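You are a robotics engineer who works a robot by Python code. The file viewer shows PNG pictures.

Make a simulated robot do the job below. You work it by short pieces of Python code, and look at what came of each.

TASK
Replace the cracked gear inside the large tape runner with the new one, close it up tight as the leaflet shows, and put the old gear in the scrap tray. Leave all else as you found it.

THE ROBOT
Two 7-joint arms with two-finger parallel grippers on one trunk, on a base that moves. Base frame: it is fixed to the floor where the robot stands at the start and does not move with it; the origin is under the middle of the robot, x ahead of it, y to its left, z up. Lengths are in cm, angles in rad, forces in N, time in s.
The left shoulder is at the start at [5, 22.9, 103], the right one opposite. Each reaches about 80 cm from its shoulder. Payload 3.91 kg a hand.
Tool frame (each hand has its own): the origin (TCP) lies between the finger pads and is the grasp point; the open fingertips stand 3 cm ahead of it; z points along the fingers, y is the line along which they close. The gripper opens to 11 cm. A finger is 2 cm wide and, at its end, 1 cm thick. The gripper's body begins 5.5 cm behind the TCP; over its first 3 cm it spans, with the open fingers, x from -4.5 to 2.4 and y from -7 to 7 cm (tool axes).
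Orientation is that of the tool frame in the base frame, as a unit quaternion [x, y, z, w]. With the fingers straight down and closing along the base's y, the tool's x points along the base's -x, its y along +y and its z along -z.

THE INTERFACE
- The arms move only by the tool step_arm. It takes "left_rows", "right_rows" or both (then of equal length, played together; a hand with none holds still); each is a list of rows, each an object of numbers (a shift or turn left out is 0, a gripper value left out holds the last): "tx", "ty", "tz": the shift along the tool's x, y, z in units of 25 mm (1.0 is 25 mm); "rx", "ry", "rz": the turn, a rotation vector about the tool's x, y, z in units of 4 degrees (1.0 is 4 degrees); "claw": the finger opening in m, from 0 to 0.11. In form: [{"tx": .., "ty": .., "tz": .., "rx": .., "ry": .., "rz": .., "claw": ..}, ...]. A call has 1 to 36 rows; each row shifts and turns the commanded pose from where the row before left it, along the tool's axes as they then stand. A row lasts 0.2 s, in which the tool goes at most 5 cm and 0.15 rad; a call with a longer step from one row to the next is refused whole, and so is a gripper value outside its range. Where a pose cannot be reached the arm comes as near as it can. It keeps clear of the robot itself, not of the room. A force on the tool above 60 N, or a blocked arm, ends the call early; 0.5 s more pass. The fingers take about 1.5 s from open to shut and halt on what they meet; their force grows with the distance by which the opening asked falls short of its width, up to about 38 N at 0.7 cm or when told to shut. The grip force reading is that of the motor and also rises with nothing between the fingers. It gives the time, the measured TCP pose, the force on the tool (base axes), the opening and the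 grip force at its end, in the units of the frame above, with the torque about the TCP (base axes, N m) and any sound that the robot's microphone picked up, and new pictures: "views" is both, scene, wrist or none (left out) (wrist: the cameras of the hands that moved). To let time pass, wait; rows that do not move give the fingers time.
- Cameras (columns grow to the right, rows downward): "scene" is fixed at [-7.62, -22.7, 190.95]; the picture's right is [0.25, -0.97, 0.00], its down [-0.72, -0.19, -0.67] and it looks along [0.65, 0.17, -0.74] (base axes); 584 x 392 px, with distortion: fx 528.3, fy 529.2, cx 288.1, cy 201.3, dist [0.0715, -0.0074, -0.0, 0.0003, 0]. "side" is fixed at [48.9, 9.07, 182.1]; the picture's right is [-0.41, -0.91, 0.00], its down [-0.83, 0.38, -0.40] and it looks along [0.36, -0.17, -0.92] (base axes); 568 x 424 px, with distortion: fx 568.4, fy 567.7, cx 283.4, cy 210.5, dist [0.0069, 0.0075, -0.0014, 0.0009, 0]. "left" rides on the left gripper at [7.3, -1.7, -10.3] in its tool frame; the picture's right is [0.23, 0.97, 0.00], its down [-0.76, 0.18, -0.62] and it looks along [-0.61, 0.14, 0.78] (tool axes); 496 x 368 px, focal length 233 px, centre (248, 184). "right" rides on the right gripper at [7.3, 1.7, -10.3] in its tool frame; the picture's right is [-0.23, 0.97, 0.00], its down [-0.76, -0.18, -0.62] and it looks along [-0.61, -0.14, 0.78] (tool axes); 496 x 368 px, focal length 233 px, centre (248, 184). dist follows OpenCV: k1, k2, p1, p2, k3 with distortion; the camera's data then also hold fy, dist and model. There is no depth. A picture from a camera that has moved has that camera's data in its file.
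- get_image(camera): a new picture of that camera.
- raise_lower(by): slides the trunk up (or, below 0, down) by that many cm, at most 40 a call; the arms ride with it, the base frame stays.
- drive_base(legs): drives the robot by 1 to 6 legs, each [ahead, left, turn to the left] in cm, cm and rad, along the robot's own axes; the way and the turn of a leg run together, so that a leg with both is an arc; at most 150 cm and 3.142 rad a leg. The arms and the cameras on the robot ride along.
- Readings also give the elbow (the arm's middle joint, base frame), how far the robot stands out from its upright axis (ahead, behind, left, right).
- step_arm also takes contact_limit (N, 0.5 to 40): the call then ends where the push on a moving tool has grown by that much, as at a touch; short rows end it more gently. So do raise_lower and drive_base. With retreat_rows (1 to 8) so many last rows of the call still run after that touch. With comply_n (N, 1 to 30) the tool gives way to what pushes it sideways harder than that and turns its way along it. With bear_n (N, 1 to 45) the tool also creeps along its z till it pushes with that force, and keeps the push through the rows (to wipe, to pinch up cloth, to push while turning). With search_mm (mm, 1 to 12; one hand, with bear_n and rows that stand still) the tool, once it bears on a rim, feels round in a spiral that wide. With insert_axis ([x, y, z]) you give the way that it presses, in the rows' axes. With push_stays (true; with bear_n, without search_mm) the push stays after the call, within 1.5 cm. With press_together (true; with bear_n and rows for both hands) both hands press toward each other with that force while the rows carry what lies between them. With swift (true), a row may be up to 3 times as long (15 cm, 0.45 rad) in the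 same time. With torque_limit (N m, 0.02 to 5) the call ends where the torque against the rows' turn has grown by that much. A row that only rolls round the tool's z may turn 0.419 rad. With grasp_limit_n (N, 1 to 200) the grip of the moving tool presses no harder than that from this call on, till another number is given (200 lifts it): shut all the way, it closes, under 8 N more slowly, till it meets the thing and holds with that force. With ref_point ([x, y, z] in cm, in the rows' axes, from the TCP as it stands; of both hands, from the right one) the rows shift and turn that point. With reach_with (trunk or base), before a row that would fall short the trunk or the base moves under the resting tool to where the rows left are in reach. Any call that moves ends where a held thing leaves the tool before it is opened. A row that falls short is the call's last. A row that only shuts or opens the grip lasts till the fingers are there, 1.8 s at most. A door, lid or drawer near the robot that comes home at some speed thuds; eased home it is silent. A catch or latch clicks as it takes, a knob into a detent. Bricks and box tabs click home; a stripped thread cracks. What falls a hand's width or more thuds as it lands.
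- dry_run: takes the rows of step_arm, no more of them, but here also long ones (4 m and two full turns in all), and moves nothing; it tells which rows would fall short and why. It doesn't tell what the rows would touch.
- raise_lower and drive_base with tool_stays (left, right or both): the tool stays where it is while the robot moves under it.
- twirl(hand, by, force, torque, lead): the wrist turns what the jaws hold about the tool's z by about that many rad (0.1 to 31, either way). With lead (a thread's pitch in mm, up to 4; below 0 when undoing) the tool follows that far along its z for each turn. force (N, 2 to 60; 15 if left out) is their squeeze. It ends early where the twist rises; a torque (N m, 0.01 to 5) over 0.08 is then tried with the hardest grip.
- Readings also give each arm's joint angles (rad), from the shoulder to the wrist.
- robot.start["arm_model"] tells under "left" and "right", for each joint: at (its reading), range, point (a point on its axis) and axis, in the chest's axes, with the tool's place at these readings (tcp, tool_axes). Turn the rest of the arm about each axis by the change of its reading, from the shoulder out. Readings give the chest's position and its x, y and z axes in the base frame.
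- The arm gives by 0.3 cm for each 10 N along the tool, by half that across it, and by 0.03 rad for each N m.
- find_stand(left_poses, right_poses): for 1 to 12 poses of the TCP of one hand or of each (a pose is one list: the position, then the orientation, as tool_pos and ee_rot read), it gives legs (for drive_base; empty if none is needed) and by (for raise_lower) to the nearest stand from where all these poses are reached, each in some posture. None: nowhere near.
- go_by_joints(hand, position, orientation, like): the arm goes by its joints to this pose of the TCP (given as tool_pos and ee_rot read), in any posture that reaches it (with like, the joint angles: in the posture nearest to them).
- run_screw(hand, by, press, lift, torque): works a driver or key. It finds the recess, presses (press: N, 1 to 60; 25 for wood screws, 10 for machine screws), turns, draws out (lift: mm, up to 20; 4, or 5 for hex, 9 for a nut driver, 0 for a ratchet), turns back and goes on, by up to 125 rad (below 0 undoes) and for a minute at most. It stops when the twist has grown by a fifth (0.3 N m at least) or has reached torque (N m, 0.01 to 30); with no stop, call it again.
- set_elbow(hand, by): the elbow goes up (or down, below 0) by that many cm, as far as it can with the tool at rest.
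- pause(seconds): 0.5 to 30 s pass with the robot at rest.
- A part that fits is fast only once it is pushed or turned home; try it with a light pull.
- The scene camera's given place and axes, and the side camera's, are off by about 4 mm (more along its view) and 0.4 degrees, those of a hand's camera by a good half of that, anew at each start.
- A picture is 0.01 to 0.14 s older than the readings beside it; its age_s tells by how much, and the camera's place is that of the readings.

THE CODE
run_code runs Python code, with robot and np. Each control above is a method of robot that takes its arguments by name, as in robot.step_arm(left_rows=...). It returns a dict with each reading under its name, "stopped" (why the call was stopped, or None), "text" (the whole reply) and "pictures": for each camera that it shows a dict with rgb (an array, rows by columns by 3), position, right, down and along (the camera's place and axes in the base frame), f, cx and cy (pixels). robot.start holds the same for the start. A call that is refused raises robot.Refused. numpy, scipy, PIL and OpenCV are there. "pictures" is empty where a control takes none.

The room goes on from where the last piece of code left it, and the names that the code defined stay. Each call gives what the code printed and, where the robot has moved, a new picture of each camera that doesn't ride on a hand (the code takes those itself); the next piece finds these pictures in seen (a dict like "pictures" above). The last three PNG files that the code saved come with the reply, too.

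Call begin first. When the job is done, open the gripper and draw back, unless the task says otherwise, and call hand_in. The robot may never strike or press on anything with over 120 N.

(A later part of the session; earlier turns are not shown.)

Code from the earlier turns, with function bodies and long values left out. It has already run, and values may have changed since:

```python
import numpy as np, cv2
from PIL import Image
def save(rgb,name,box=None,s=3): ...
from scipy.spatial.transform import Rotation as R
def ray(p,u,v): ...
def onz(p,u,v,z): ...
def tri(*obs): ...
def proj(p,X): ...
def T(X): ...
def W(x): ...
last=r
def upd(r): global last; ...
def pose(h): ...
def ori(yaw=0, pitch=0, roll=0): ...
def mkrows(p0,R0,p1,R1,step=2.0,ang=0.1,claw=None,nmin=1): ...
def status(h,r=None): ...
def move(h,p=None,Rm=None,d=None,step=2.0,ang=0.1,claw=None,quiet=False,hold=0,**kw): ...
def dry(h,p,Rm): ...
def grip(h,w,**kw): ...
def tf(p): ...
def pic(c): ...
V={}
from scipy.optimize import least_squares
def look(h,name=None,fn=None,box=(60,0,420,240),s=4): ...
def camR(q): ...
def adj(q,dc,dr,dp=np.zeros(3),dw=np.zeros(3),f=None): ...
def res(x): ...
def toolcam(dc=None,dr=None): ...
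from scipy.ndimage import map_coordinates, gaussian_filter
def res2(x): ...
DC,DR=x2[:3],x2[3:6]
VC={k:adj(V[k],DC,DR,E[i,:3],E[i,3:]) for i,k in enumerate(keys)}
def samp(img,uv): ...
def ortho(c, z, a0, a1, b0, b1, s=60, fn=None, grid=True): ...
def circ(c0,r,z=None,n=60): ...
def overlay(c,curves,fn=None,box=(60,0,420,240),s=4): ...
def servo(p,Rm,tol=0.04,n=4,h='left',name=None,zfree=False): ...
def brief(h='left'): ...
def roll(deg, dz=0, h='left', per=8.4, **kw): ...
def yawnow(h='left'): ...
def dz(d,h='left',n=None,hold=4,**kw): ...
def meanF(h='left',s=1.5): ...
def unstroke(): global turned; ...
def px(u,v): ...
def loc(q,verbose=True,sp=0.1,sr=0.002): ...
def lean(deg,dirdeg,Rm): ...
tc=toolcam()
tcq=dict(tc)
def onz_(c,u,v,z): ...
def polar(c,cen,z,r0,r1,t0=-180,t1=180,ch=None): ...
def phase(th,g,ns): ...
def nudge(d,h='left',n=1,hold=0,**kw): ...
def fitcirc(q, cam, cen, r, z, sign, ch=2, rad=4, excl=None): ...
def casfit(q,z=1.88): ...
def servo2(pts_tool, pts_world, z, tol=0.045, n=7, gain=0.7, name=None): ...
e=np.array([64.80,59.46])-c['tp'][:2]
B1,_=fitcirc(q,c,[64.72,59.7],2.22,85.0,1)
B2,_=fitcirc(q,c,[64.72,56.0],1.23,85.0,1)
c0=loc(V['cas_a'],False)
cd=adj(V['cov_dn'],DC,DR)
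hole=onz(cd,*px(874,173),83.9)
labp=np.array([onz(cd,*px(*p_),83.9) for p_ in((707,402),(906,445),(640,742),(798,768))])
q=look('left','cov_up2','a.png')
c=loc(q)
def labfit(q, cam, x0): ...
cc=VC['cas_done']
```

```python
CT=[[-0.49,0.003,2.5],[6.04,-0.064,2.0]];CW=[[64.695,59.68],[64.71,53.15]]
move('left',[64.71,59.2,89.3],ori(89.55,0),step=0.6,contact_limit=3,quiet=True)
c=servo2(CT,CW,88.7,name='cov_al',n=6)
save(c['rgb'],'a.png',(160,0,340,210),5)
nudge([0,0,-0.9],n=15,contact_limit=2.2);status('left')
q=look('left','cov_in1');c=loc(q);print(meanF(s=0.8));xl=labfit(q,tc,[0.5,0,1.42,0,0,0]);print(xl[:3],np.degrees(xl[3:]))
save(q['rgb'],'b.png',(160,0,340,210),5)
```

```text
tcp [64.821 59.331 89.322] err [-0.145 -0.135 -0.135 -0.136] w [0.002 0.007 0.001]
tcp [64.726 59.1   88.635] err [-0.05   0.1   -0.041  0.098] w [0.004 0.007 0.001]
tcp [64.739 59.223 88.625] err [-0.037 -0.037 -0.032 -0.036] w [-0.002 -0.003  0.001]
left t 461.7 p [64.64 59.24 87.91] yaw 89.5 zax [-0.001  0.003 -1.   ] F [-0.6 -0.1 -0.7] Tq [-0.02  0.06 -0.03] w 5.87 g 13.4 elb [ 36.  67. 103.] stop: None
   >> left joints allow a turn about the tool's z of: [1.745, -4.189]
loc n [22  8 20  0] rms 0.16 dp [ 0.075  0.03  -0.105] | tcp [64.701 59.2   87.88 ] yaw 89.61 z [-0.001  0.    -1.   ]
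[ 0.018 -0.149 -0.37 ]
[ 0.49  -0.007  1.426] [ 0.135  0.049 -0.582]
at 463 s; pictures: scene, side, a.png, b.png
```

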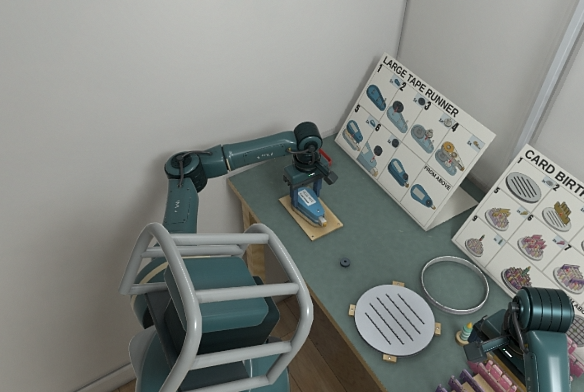

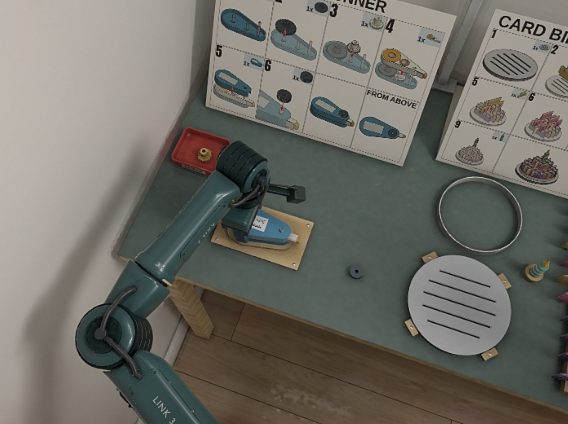

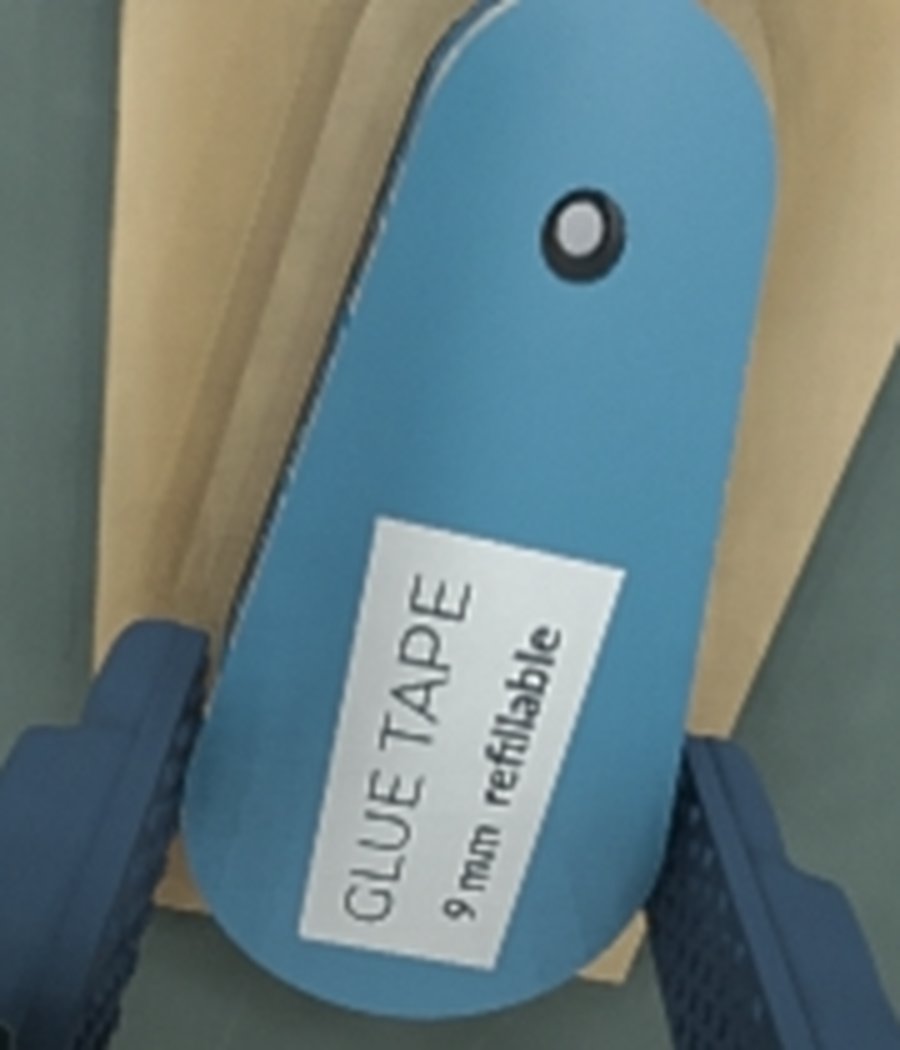

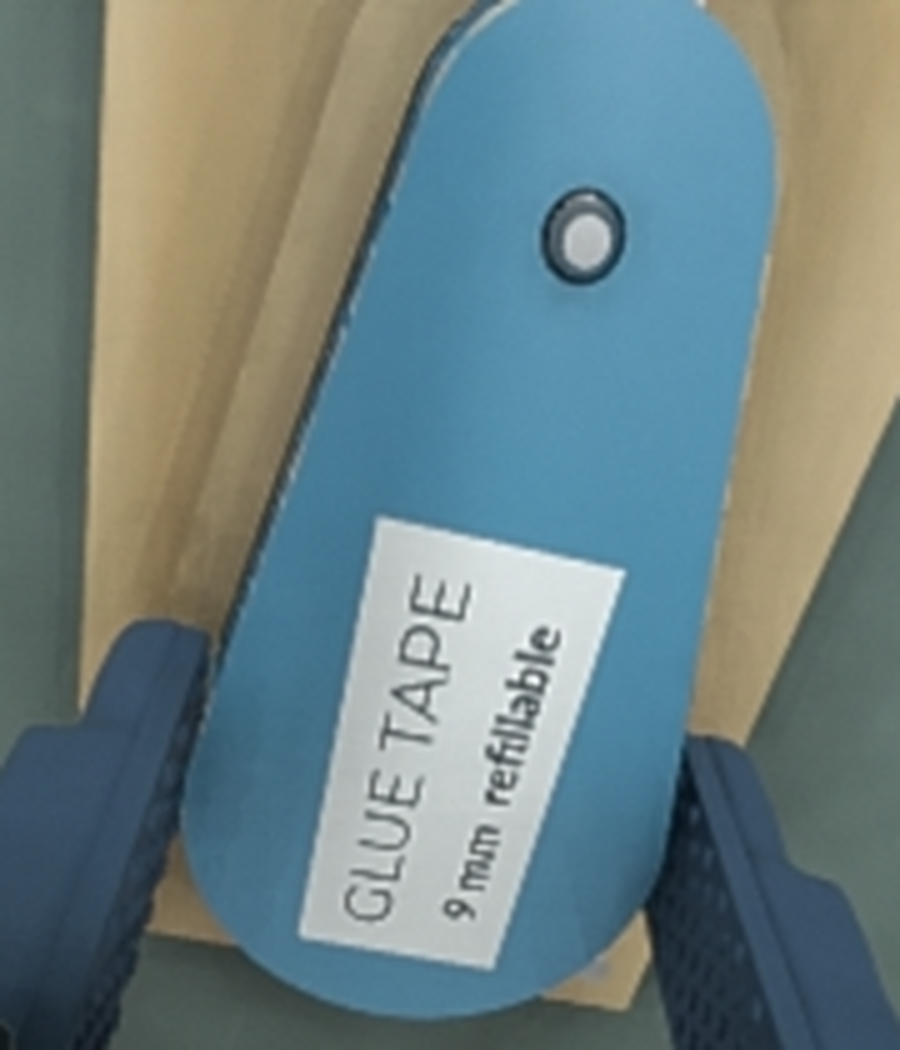

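```python
nudge([0,0,-1.4],n=24,contact_limit=3);status('left')
q=look('left','cov_in2');c=loc(q);print(meanF(s=0.8))
def labworld(q):
    c=loc(q,False);xl=labfit(q,c,[64.72,58.75,85.6,0,0,np.pi/2]);Rm=R.from_rotvec(xl[3:]).as_matrix()
    return xl[:3],Rm[:,2],np.degrees(np.arctan2(Rm[1,0],Rm[0,0]))
print('held',labworld(q))
grip('left',0.072)
q=look('left','cov_rel','a.png');print('now',labworld(q));print('ref',labworld(V['cov_pre']))
```

```text
left t 467.1 p [64.86 59.05 87.06] yaw 89.5 zax [-0.001  0.003 -1.   ] F [ 0.6  0.5 -0.1] Tq [ 0.    0.03 -0.02] w 5.87 g 13.8 elb [ 36.  67. 103.] stop: stopped in row 18 (left hand): the force on the tool changed by as much as was asked; the commanded pose now lies on the row's line, as far along as the tool got
   >> left joints allow a turn about the tool's z of: [1.745, -4.189]
   >> stopped in row 18 (left hand): the force on the tool changed by as much as was asked; the commanded pose now lies on the row's line, as far along as the tool got
loc n [21 16 20  0] rms 0.17 dp [-0.005 -0.058  0.059] | tcp [64.749 59.157 86.997] yaw 89.60 z [-0.001  0.002 -1.   ]
[-0.203  0.11   0.11 ]
held (array([64.75, 58.67, 85.57]), array([-0.001, -0.001,  1.   ]), np.float64(90.1782663033534))
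left t 469.0 p [64.65 59.12 87.11] yaw 89.5 zax [-0.001  0.003 -1.   ] F [-0.6 -0.6  0.5] Tq [-0.03  0.01 -0.05] w 7.25 g 0.1 elb [ 36.  67. 103.] stop: None
   >> left joints allow a turn about the tool's z of: [1.745, -4.189]
now (array([64.753, 58.689, 85.57 ]), array([ 0.001, -0.002,  1.   ]), np.float64(90.0198444199231))
ref (array([64.641, 58.696, 85.587]), array([0.001, 0.001, 1.   ]), np.float64(90.76212193390657))
at 470 s; pictures: scene, side, a.png
```

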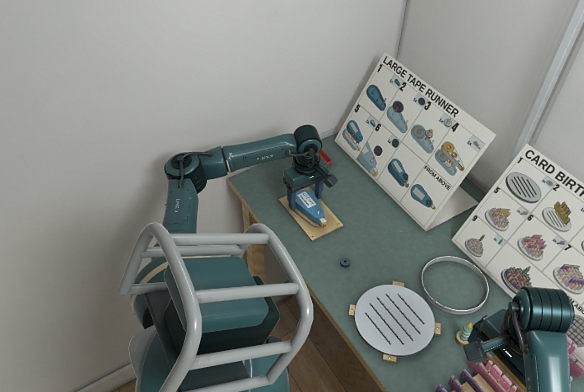

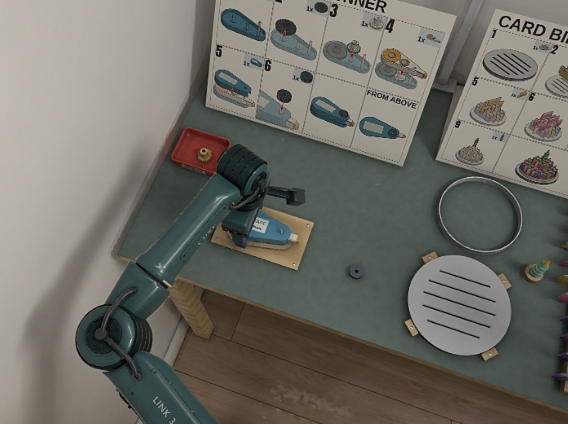

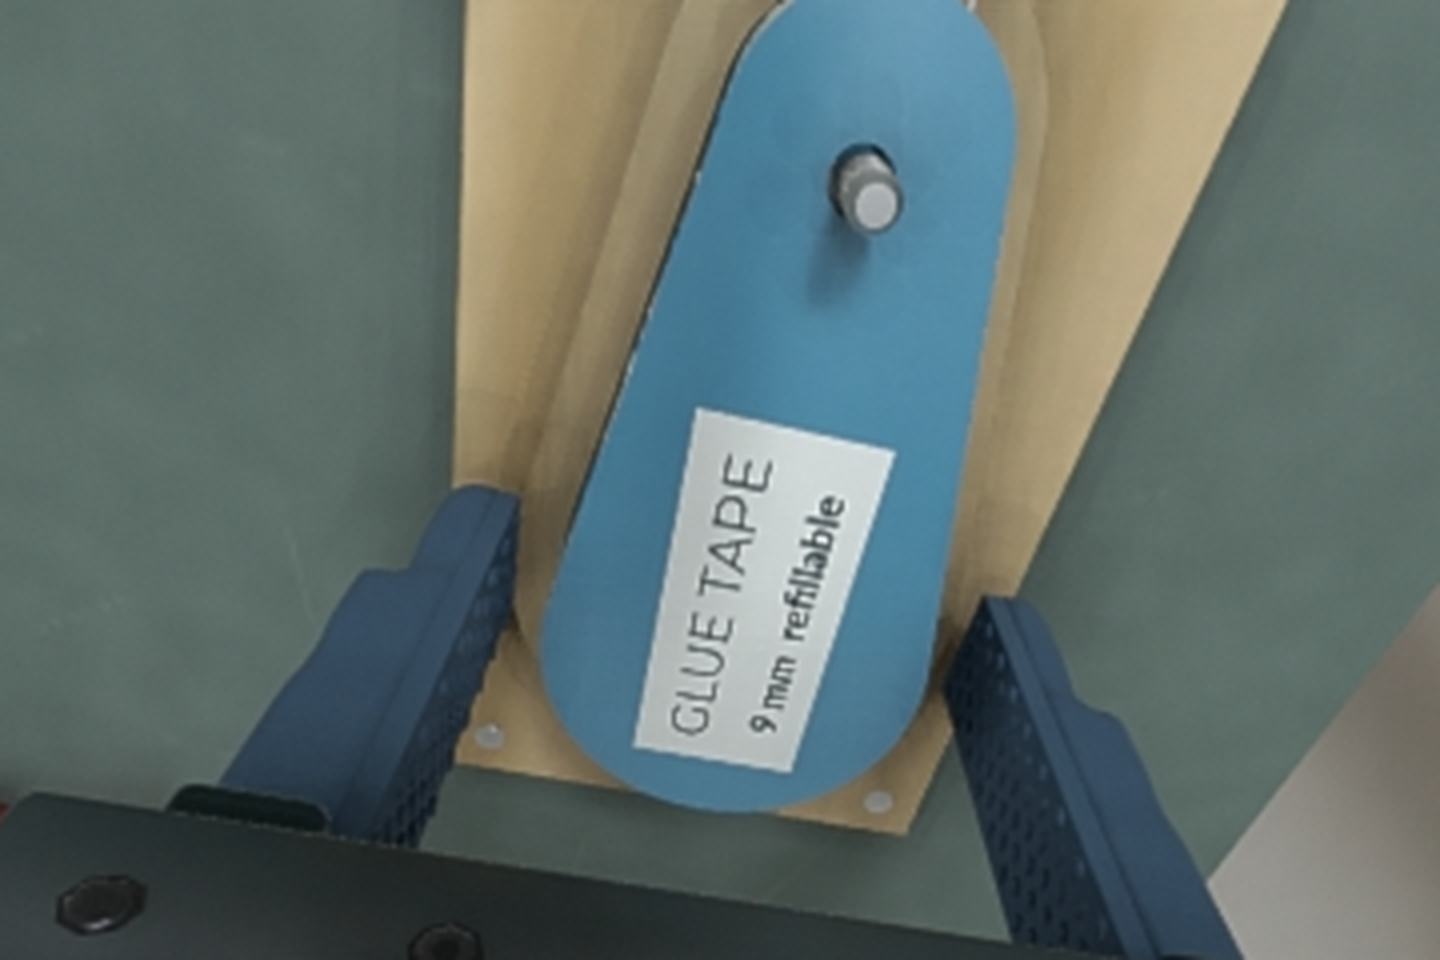

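```python
print('stud',onz(loc(V['cov_rel']),*px(875,206),86.62))
nudge([0,0,4.5],n=6)
move('left',[64.74,53.2,91.5],ori(90,0),claw=0.036,quiet=True)
q=look('left','st_a');c=loc(q);VC['st_a']=c;S2=np.array([64.73,53.16,86.62])
overlay(c,[circ(S2,0.2,n=20),circ(S2,0.28,85.6,n=20)],'a.png',(218,95,278,155),12)
move('left',[62.95,37.97,91],ori(90,0),quiet=True)
move('left',[62.95,37.97,87.5],ori(90,0))
q=look('left','nut_h');c=adj(q,DC,DR);cd=adj(V['nutdown'],DC,DR);NUT=onz(cd,*px(746,634),83.22);print(NUT)
overlay(c,[circ(NUT,1.2),circ(NUT,0.3)],'b.png');
```

```text
loc n [25 20 16  0] rms 0.20 dp [ 0.013 -0.045  0.028] | tcp [64.673 59.225 86.997] yaw 89.49 z [-0.001  0.002 -1.   ]
stud [64.711 53.169 86.62 ]
loc n [21  7 23 40] rms 0.18 dp [-0.043 -0.006  0.052] | tcp [64.796 53.156 91.282] yaw 90.01 z [-0.004  0.    -1.   ]
left t 476.7 p [62.83 38.11 87.75] yaw 90.0 zax [ 0.002 -0.001 -1.   ] F [ 0.1  0.2 -0.2] Tq [ 0.01 -0.01  0.01] w 3.56 g 0.0 elb [ 44.  61. 102.] stop: None
   >> left joints allow a turn about the tool's z of: [2.269, -3.491]
[62.968 37.938 83.22 ]
at 477 s; pictures: scene, side, a.png, b.png
```

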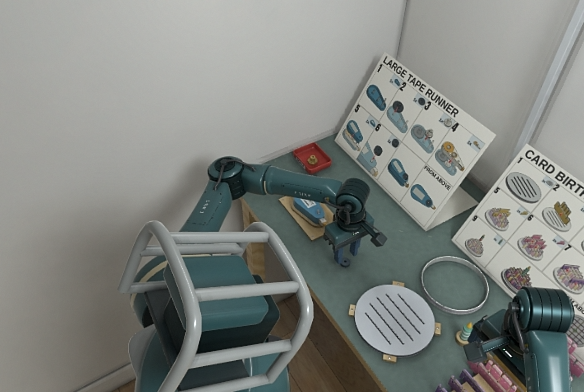

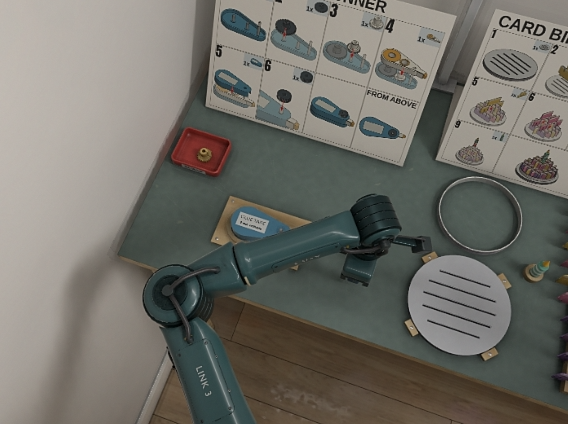

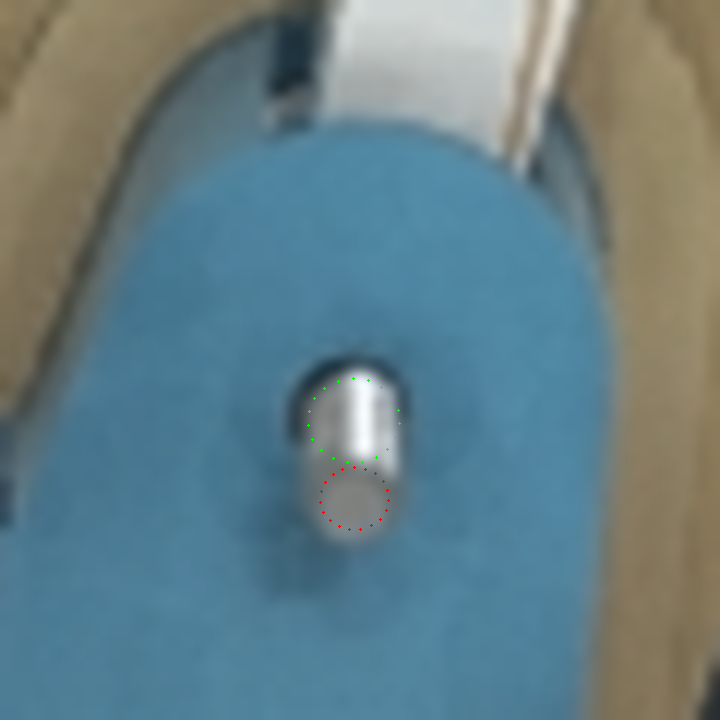

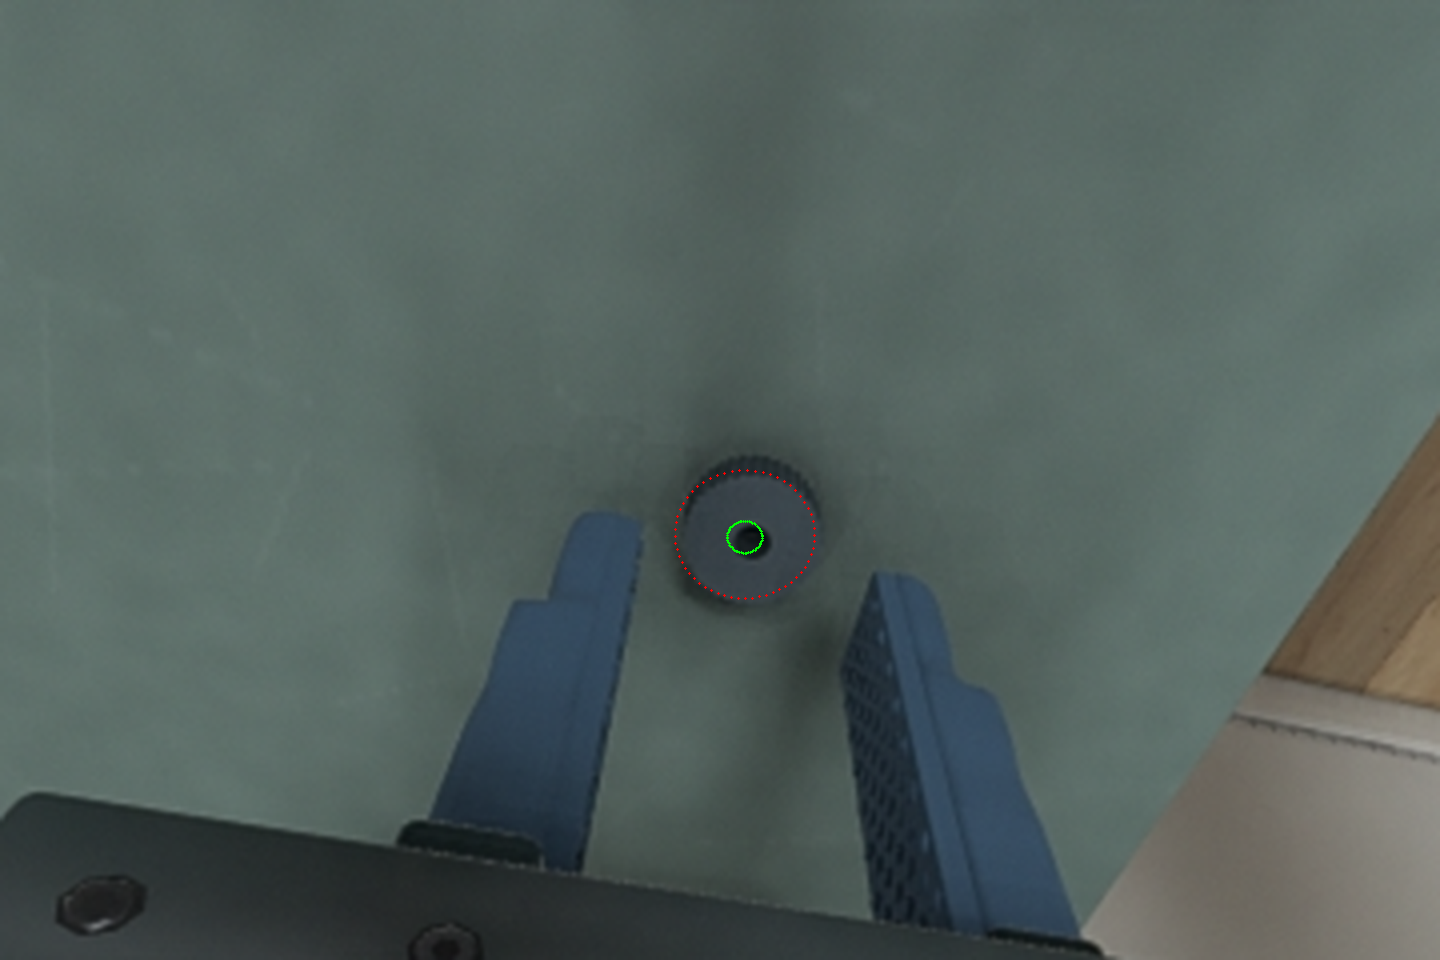

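```python
move('left',[62.93,37.97,85.25],ori(90,0),step=0.3,contact_limit=3)
roll(90,per=15);
grip('left',0.0,grasp_limit_n=7);grip('left',0.033)
roll(-90,per=15)
grip('left',0.0,grasp_limit_n=7)
upd(robot.step_arm(left_rows=[{'claw':0.0},{'tx':0},{'tx':0}],grasp_limit_n=15));brief()
q=look('left','nut_g');zn=last['left_tool_pos'][2]
nudge([0,0,6.5],n=7)
move('left',[64.73,53.17,91.5],ori(90,0),step=1.5)
q=look('left','nut_up');c=loc(q)
for k in('nutup','nutdown','nut_g','nut_up'):
    zt=1.8 if k in('nutup','nutdown') else zn-83.22
    print(k,zt,fitcirc(V[k],tc,[0,0],0.31,zt,1,rad=3))
zt=zn-83.22;tcq['rgb']=q['rgb']
overlay(tcq,[circ([0,0,zt],0.31,n=24),circ([0,0,zt],1.2),circ([0,0,zt+1.02],1.2)],'a.png',(208,110,288,185),12);
```

```text
left t 479.4 p [62.95 37.86 85.17] yaw 90.0 zax [ 0.002 -0.001 -1.   ] F [ 0.1 -0.4  0. ] Tq [-0.01 -0.01 -0.02] w 3.56 g 0.1 elb [ 44.  61. 101.] stop: None
   >> left joints allow a turn about the tool's z of: [2.269, -3.491]
left t 482.8 p [62.93 37.88 85.12] yaw -179.9 zax [ 0.002 -0.006 -1.   ] F [ 0.8  0.2 -0.8] Tq [-0.04  0.01  0.05] w 2.44 g 6.4 elb [ 44.  61. 101.] stop: None
   >> left joints allow a turn about the tool's z of: [3.84, -1.92]
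left t 483.4 p [62.93 37.88 85.12] yaw -179.9 zax [ 0.002 -0.006 -1.   ] F [-0.4  0.  -0.5] Tq [-0.   -0.06 -0.02] w 3.25 g 0.1 elb [ 44.  61. 101.] stop: None
   >> left joints allow a turn about the tool's z of: [3.84, -1.92]
left t 486.2 p [62.88 37.93 85.08] yaw 89.9 zax [ 0.001 -0.007 -1.   ] F [-0.6 -1.1 -0.8] Tq [ 0.02 -0.04 -0.04] w 2.46 g 7.7 elb [ 44.  61. 101.] stop: None
   >> left joints allow a turn about the tool's z of: [2.269, -3.491]
p [62.88 37.93 85.09] yaw 89.9 F [-0.5 -0.1  0.1] Tq [ 0.02 -0.04  0.04] w 2.43 g 14.0  
left t 492.1 p [64.69 53.09 91.33] yaw 90.0 zax [-0.002  0.005 -1.   ] F [ 0.1 -0.5 -0.7] Tq [ 0.03 -0.04 -0.01] w 2.43 g 14.2 elb [ 38.  66. 103.] stop: None
   >> left joints allow a turn about the tool's z of: [1.92, -4.014]
loc n [19  8 40 40] rms 0.16 dp [-0.05   0.009 -0.069] | tcp [64.625 53.207 91.218] yaw 89.99 z [-0.001  0.003 -1.   ]
nutup 1.8 (array([-0.043, -0.011,  0.313]), 72)
nutdown 1.8 (array([-0.036, -0.024,  0.315]), 72)
nut_g 1.8599999999999994 (array([ 0.057, -0.01 ,  0.313]), 72)
nut_up 1.8599999999999994 (array([ 0.05 , -0.006,  0.312]), 72)
at 493 s; pictures: scene, side, a.png
```

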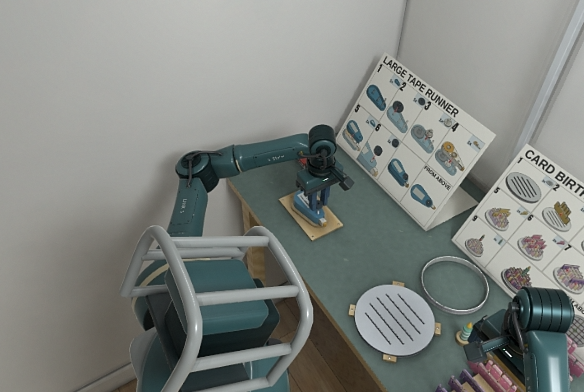

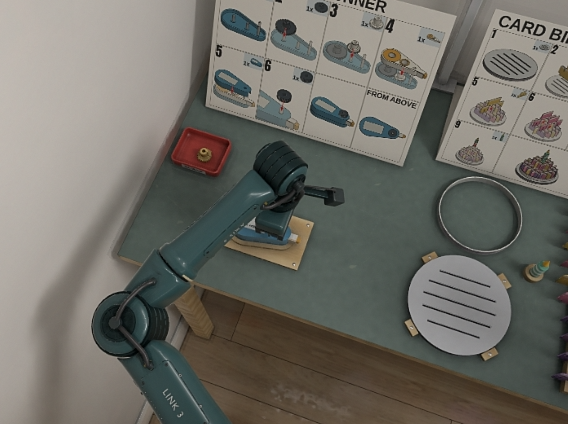

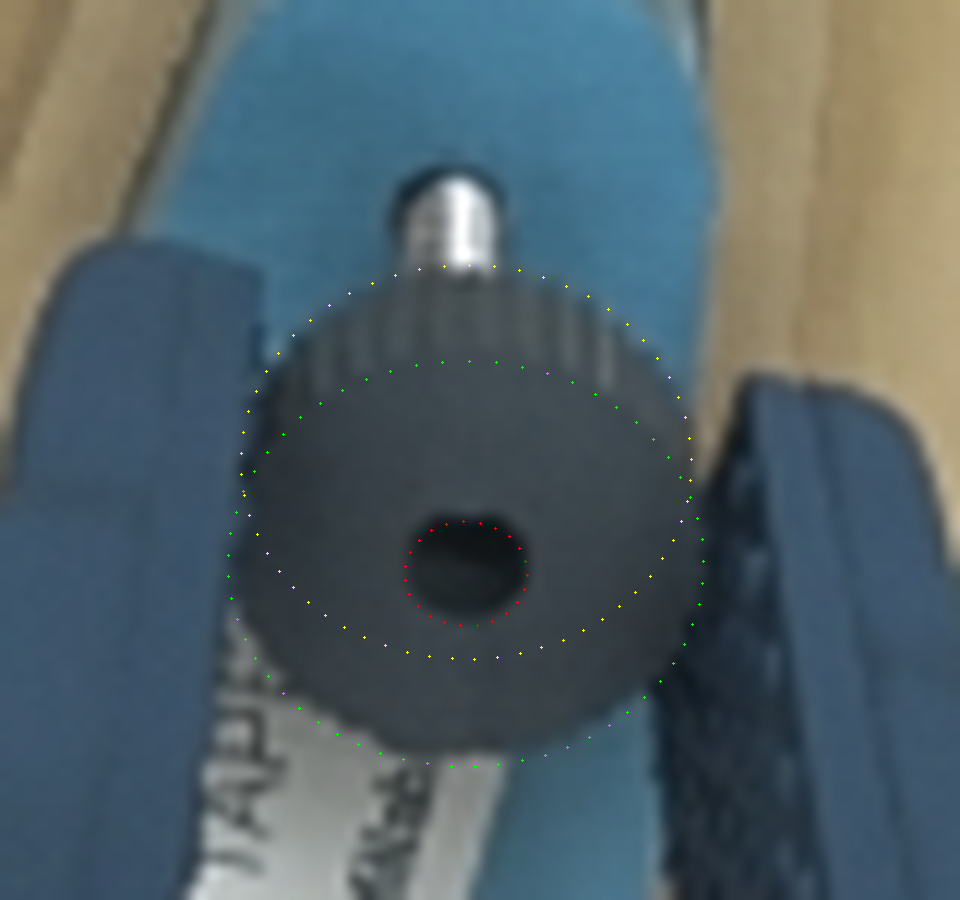

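```python
c=servo2([[0.04,-0.005,2.85]],[[64.73,53.16]],89.95,tol=0.04,name='nut_al')
nudge([0,0,-1.5],n=30,contact_limit=2.2);status('left')
q=look('left','nut_in1');c=loc(q);print(meanF(s=0.8))
save(q['rgb'],'a.png',(198,100,298,190),9)
```

```text
tcp [64.628 53.19  91.213] err [0.1   0.001] w [-0.003 -0.001  0.001]
tcp [64.719 53.275 89.979] err [ 0.009 -0.084] w [-0.003 -0.001  0.   ]
tcp [64.818 53.23  89.976] err [-0.086 -0.038] w [-0.003 -0.003  0.001]
tcp [64.763 53.148 89.967] err [-0.032  0.046] w [-0.002 -0.002  0.001]
tcp [64.762 53.156 89.967] err [-0.031  0.038] w [-0.002 -0.002  0.001]
left t 502.2 p [64.6  53.14 88.99] yaw 90.0 zax [-0.001  0.003 -1.   ] F [-0.3  0.1  0.4] Tq [-0.06 -0.01 -0.01] w 2.43 g 13.7 elb [ 38.  66. 103.] stop: stopped in row 23 (left hand): the force on the tool changed by as much as was asked; the commanded pose now lies on the row's line, as far along as the tool got
   >> left joints allow a turn about the tool's z of: [1.92, -4.014]
   >> stopped in row 23 (left hand): the force on the tool changed by as much as was asked; the commanded pose now lies on the row's line, as far along as the tool got
loc n [19  0 37 40] rms 0.24 dp [ 0.083  0.088 -0.005] | tcp [64.698 53.178 88.956] yaw 89.96 z [-0.002  0.002 -1.   ]
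[-0.098  0.405  0.16 ]
at 504 s; pictures: scene, side, a.png
```

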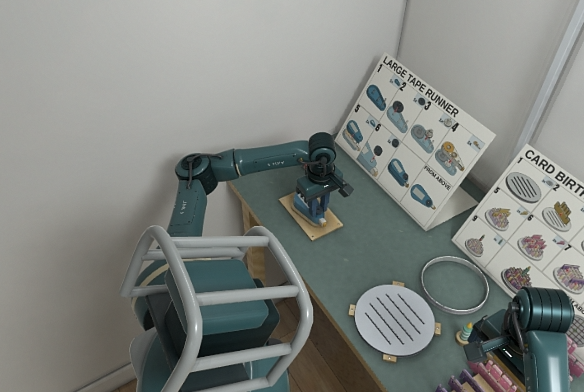

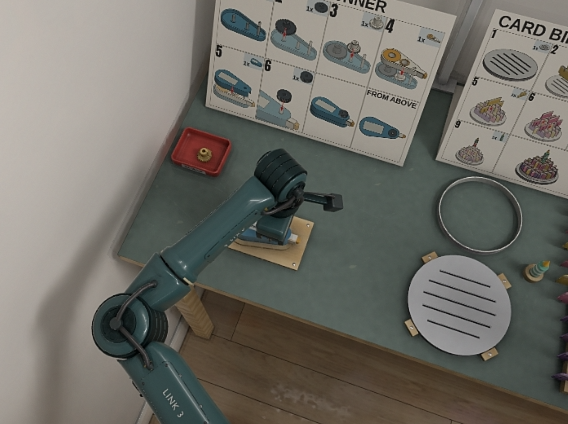

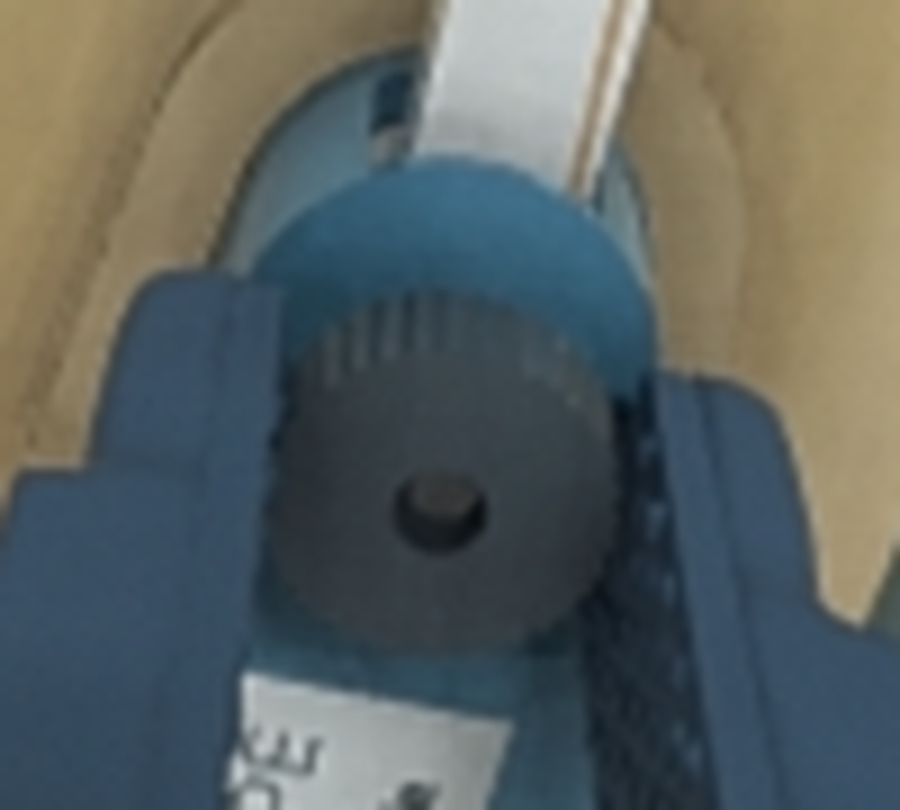

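```python
dz(-0.1,hold=4)
roll(190,per=8);upd(robot.pause(seconds=0.6));brief()
for i in range(4):
    roll(-72,dz=-0.02,torque_limit=0.12);st=last['stopped'];upd(robot.pause(seconds=0.6));brief();print(st)
    if st: break
q=look('left','nut_t1');c=loc(q)
save(q['rgb'],'a.png',(198,100,298,190),9)
```

```text
p [64.66 53.05 89.05] yaw 90.0 F [-0.4  0.6  2.3] Tq [0.   0.   0.03] w 2.43 g 14.1  
p [64.77 53.02 89.01] yaw -79.5 F [0.3 0.1 0.7] Tq [-0.02 -0.02 -0.01] w 2.42 g 13.3  
p [64.76 53.05 89.  ] yaw -151.7 F [-0.6 -0.7 -0. ] Tq [-0.   -0.01  0.01] w 2.42 g 13.5  
None
p [64.72 53.01 88.99] yaw 136.3 F [-0.1 -0.1  0. ] Tq [ 0.03 -0.05 -0.01] w 2.42 g 13.2  
None
p [64.78 53.02 88.95] yaw 64.0 F [-0.1 -0.4 -1.1] Tq [-0.02  0.01 -0.02] w 2.42 g 12.9  
None
p [64.69 52.98 89.04] yaw -7.6 F [ 0.1  0.1 -0.7] Tq [-0.06  0.    0.01] w 2.42 g 13.1  
None
loc n [40 30 11 40] rms 0.19 dp [-0.091  0.149 -0.055] | tcp [64.663 53.224 88.928] yaw -7.54 z [ 0.     0.005 -1.   ]
at 522 s; pictures: scene, side, a.png
```

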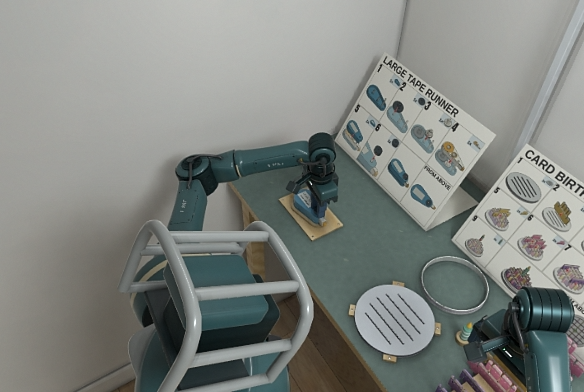

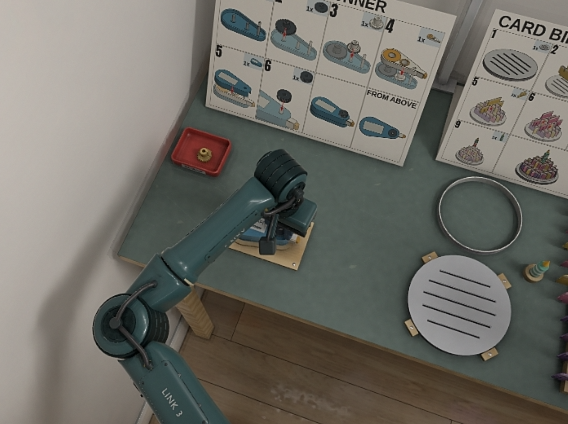

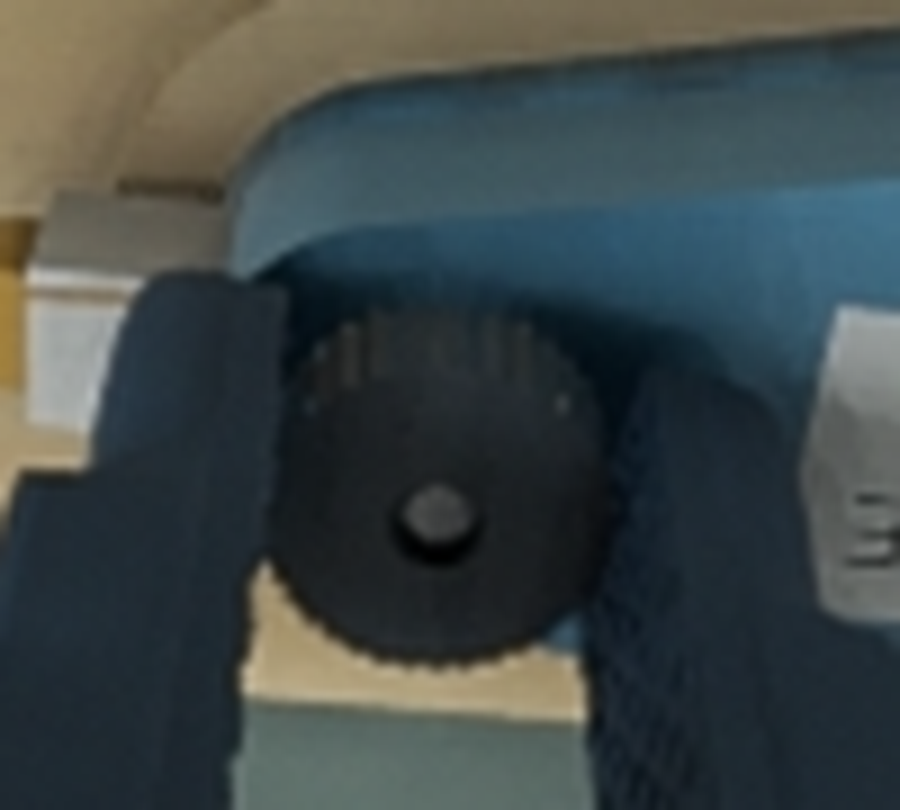

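```python
dz(-0.1)
def tq(n=4):
    ts=[];fs=[]
    for i in range(n):
        upd(robot.pause(seconds=0.5));ts.append(last['left_torque'][2]);fs.append(T(last['left_mean force']))
    return np.mean(ts),np.mean(fs,0)
def regrip(z,force=14,to=280):
    upd(robot.step_arm(left_rows=[{'claw':0.033}]))
    y=yawnow();y=y if y>-40 else y+360
    roll(to-y,per=20)
    q=look('left');c=loc(q,False)
    e=np.array([64.73,53.2,z])-c['tp'];print('regrip tcp',c['tp'],'e',e)
    nudge(e*[0.6,0.6,0.8])
    upd(robot.step_arm(left_rows=[{'claw':0.0}],grasp_limit_n=force))
done=0;tight=False
for s_,zz in enumerate((88.9,88.82,88.76,88.72)):
    regrip(zz)
    for i in range(4):
        y0=yawnow();roll(-72,dz=-0.025,per=4,torque_limit=0.06);st=last['stopped']
        t_,f_=tq(2);done+=(y0-yawnow())%360
        print('turned %.0f'%done,'Tz %.3f'%t_,'F',f_,'z',last['left_tool_pos'][2],st)
        if st or t_>0.055: tight=True;break
    if tight: break
q=look('left','nut_t2');c=loc(q)
save(q['rgb'],'a.png',(198,100,298,190),9)
```

```text
p [64.65 53.11 88.9 ] yaw -7.6 F [-0.   0.1  0.4] Tq [-0.08  0.    0.01] w 2.42 g 13.2  
regrip tcp [64.736 53.27  88.852] e [-0.006 -0.07   0.048]
turned 72 Tz 0.010 F [-0.096  0.317 -0.015] z 88.95 None
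turned 144 Tz 0.000 F [-0.697 -0.718 -0.075] z 88.93 None
turned 216 Tz 0.025 F [-0.099 -0.019 -0.085] z 88.88 None
turned 288 Tz 0.005 F [-0.022  0.117 -0.095] z 88.85 None
regrip tcp [64.762 53.227 88.922] e [-0.032 -0.027 -0.102]
turned 359 Tz -0.050 F [-0.084 -0.143  0.13 ] z 88.9 None
turned 431 Tz 0.005 F [ 0.191  0.176 -0.025] z 88.88 None
turned 504 Tz -0.020 F [0.365 0.572 0.095] z 88.86 None
turned 576 Tz -0.005 F [-0.027 -0.116  0.18 ] z 88.86 None
regrip tcp [64.711 53.201 88.77 ] e [ 0.019 -0.001 -0.01 ]
turned 648 Tz -0.015 F [ 0.029 -0.319  0.21 ] z 88.89 None
turned 720 Tz 0.000 F [-0.577  0.16   0.195] z 88.74 None
turned 791 Tz 0.020 F [0.058 0.07  0.305] z 88.81 None
turned 864 Tz 0.000 F [-0.189 -0.077 -0.26 ] z 88.89 None
regrip tcp [64.728 53.227 88.781] e [ 0.002 -0.027 -0.061]
turned 936 Tz -0.010 F [0.052 0.14  0.075] z 88.89 None
turned 1008 Tz 0.015 F [-0.222  0.542 -0.05 ] z 88.84 None
turned 1080 Tz 0.040 F [1.55  2.472 0.24 ] z 88.86 None
turned 1119 Tz -0.050 F [ 0.42   0.494 -0.2  ] z 88.84 stopped in row 11 (left hand): the torque grew by the amount asked; the commanded pose is now the measured one
loc n [40 14 18 40] rms 0.11 dp [-0.014  0.03  -0.09 ] | tcp [64.728 53.2   88.632] yaw 24.78 z [-0.003 -0.002 -1.   ]
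at 634 s; pictures: scene, side, a.png
```

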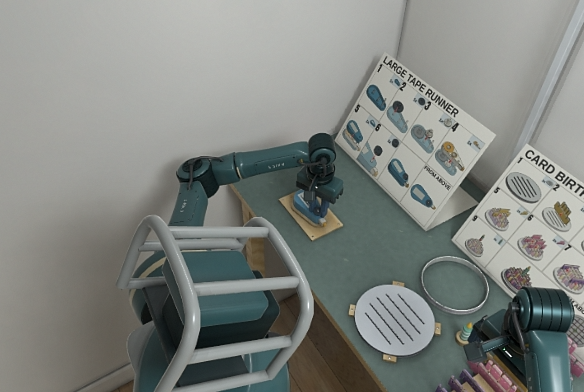

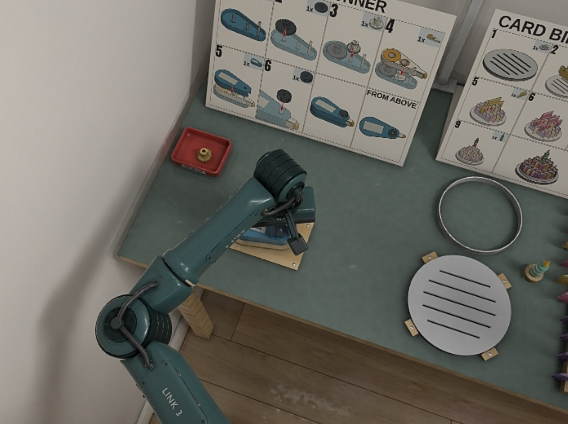

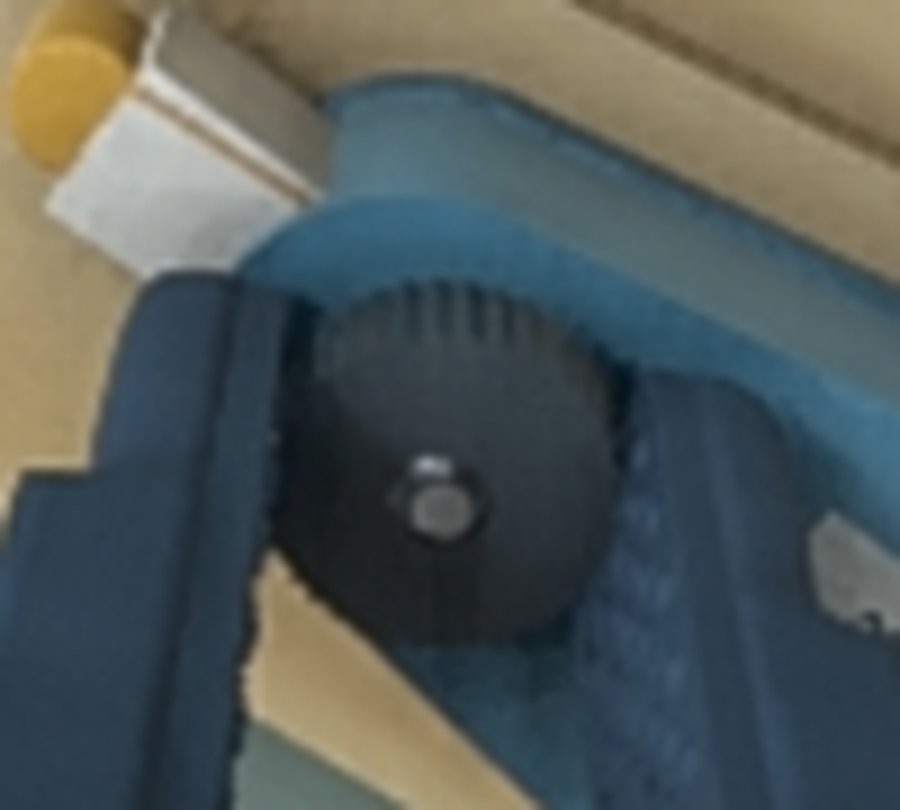

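```python
regrip(88.68,force=25,to=130)
print(tq(4))
ang=0
for i in range(12):
    upd(robot.step_arm(left_rows=[{'rz':0.5},{'rz':0.5}],torque_limit=0.25));ang+=4
    txt=[l for l in last['text'].split('\n') if not l.startswith(('t:','left_','right_','trunk travel','robot x','stands out','chest ','left joints'))]
    t_,f_=tq(5);print(ang,'yaw %.1f'%yawnow(),'Tz %.3f'%t_,'F',f_,txt)
    if t_>0.125: break
q=look('left','nut_t3');c=loc(q);save(q['rgb'],'a.png')
```

```text
regrip tcp [64.659 53.201 88.669] e [ 0.071 -0.001  0.011]
(np.float64(-0.004999999999999999), array([ 0.017, -0.05 ,  0.045]))
4 yaw 126.5 Tz 0.054 F [-0.6    0.142  0.1  ] []
8 yaw 122.1 Tz 0.038 F [-0.691  0.124  0.044] []
12 yaw 118.4 Tz 0.048 F [-0.551  0.172 -0.048] []
16 yaw 114.3 Tz 0.066 F [-1.115  0.471  0.162] []
20 yaw 110.3 Tz 0.024 F [-0.679  0.075 -0.012] []
24 yaw 106.5 Tz 0.112 F [-1.491  0.742 -0.018] []
28 yaw 102.3 Tz 0.092 F [-1.991  0.728  0.018] []
32 yaw 98.2 Tz 0.092 F [-1.546  0.836 -0.004] []
36 yaw 94.4 Tz 0.060 F [-0.419  0.246  0.222] []
40 yaw 90.3 Tz 0.060 F [-0.254  0.048  0.024] []
44 yaw 86.6 Tz 0.122 F [-2.541 -0.79   0.43 ] []
48 yaw 82.5 Tz 0.118 F [-1.64   0.779 -0.116] []
loc n [20  0 27 40] rms 0.22 dp [-0.047  0.146 -0.123] | tcp [64.742 53.158 88.691] yaw 82.55 z [-0.006 -0.003 -1.   ]
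at 680 s; pictures: scene, side, a.png
```

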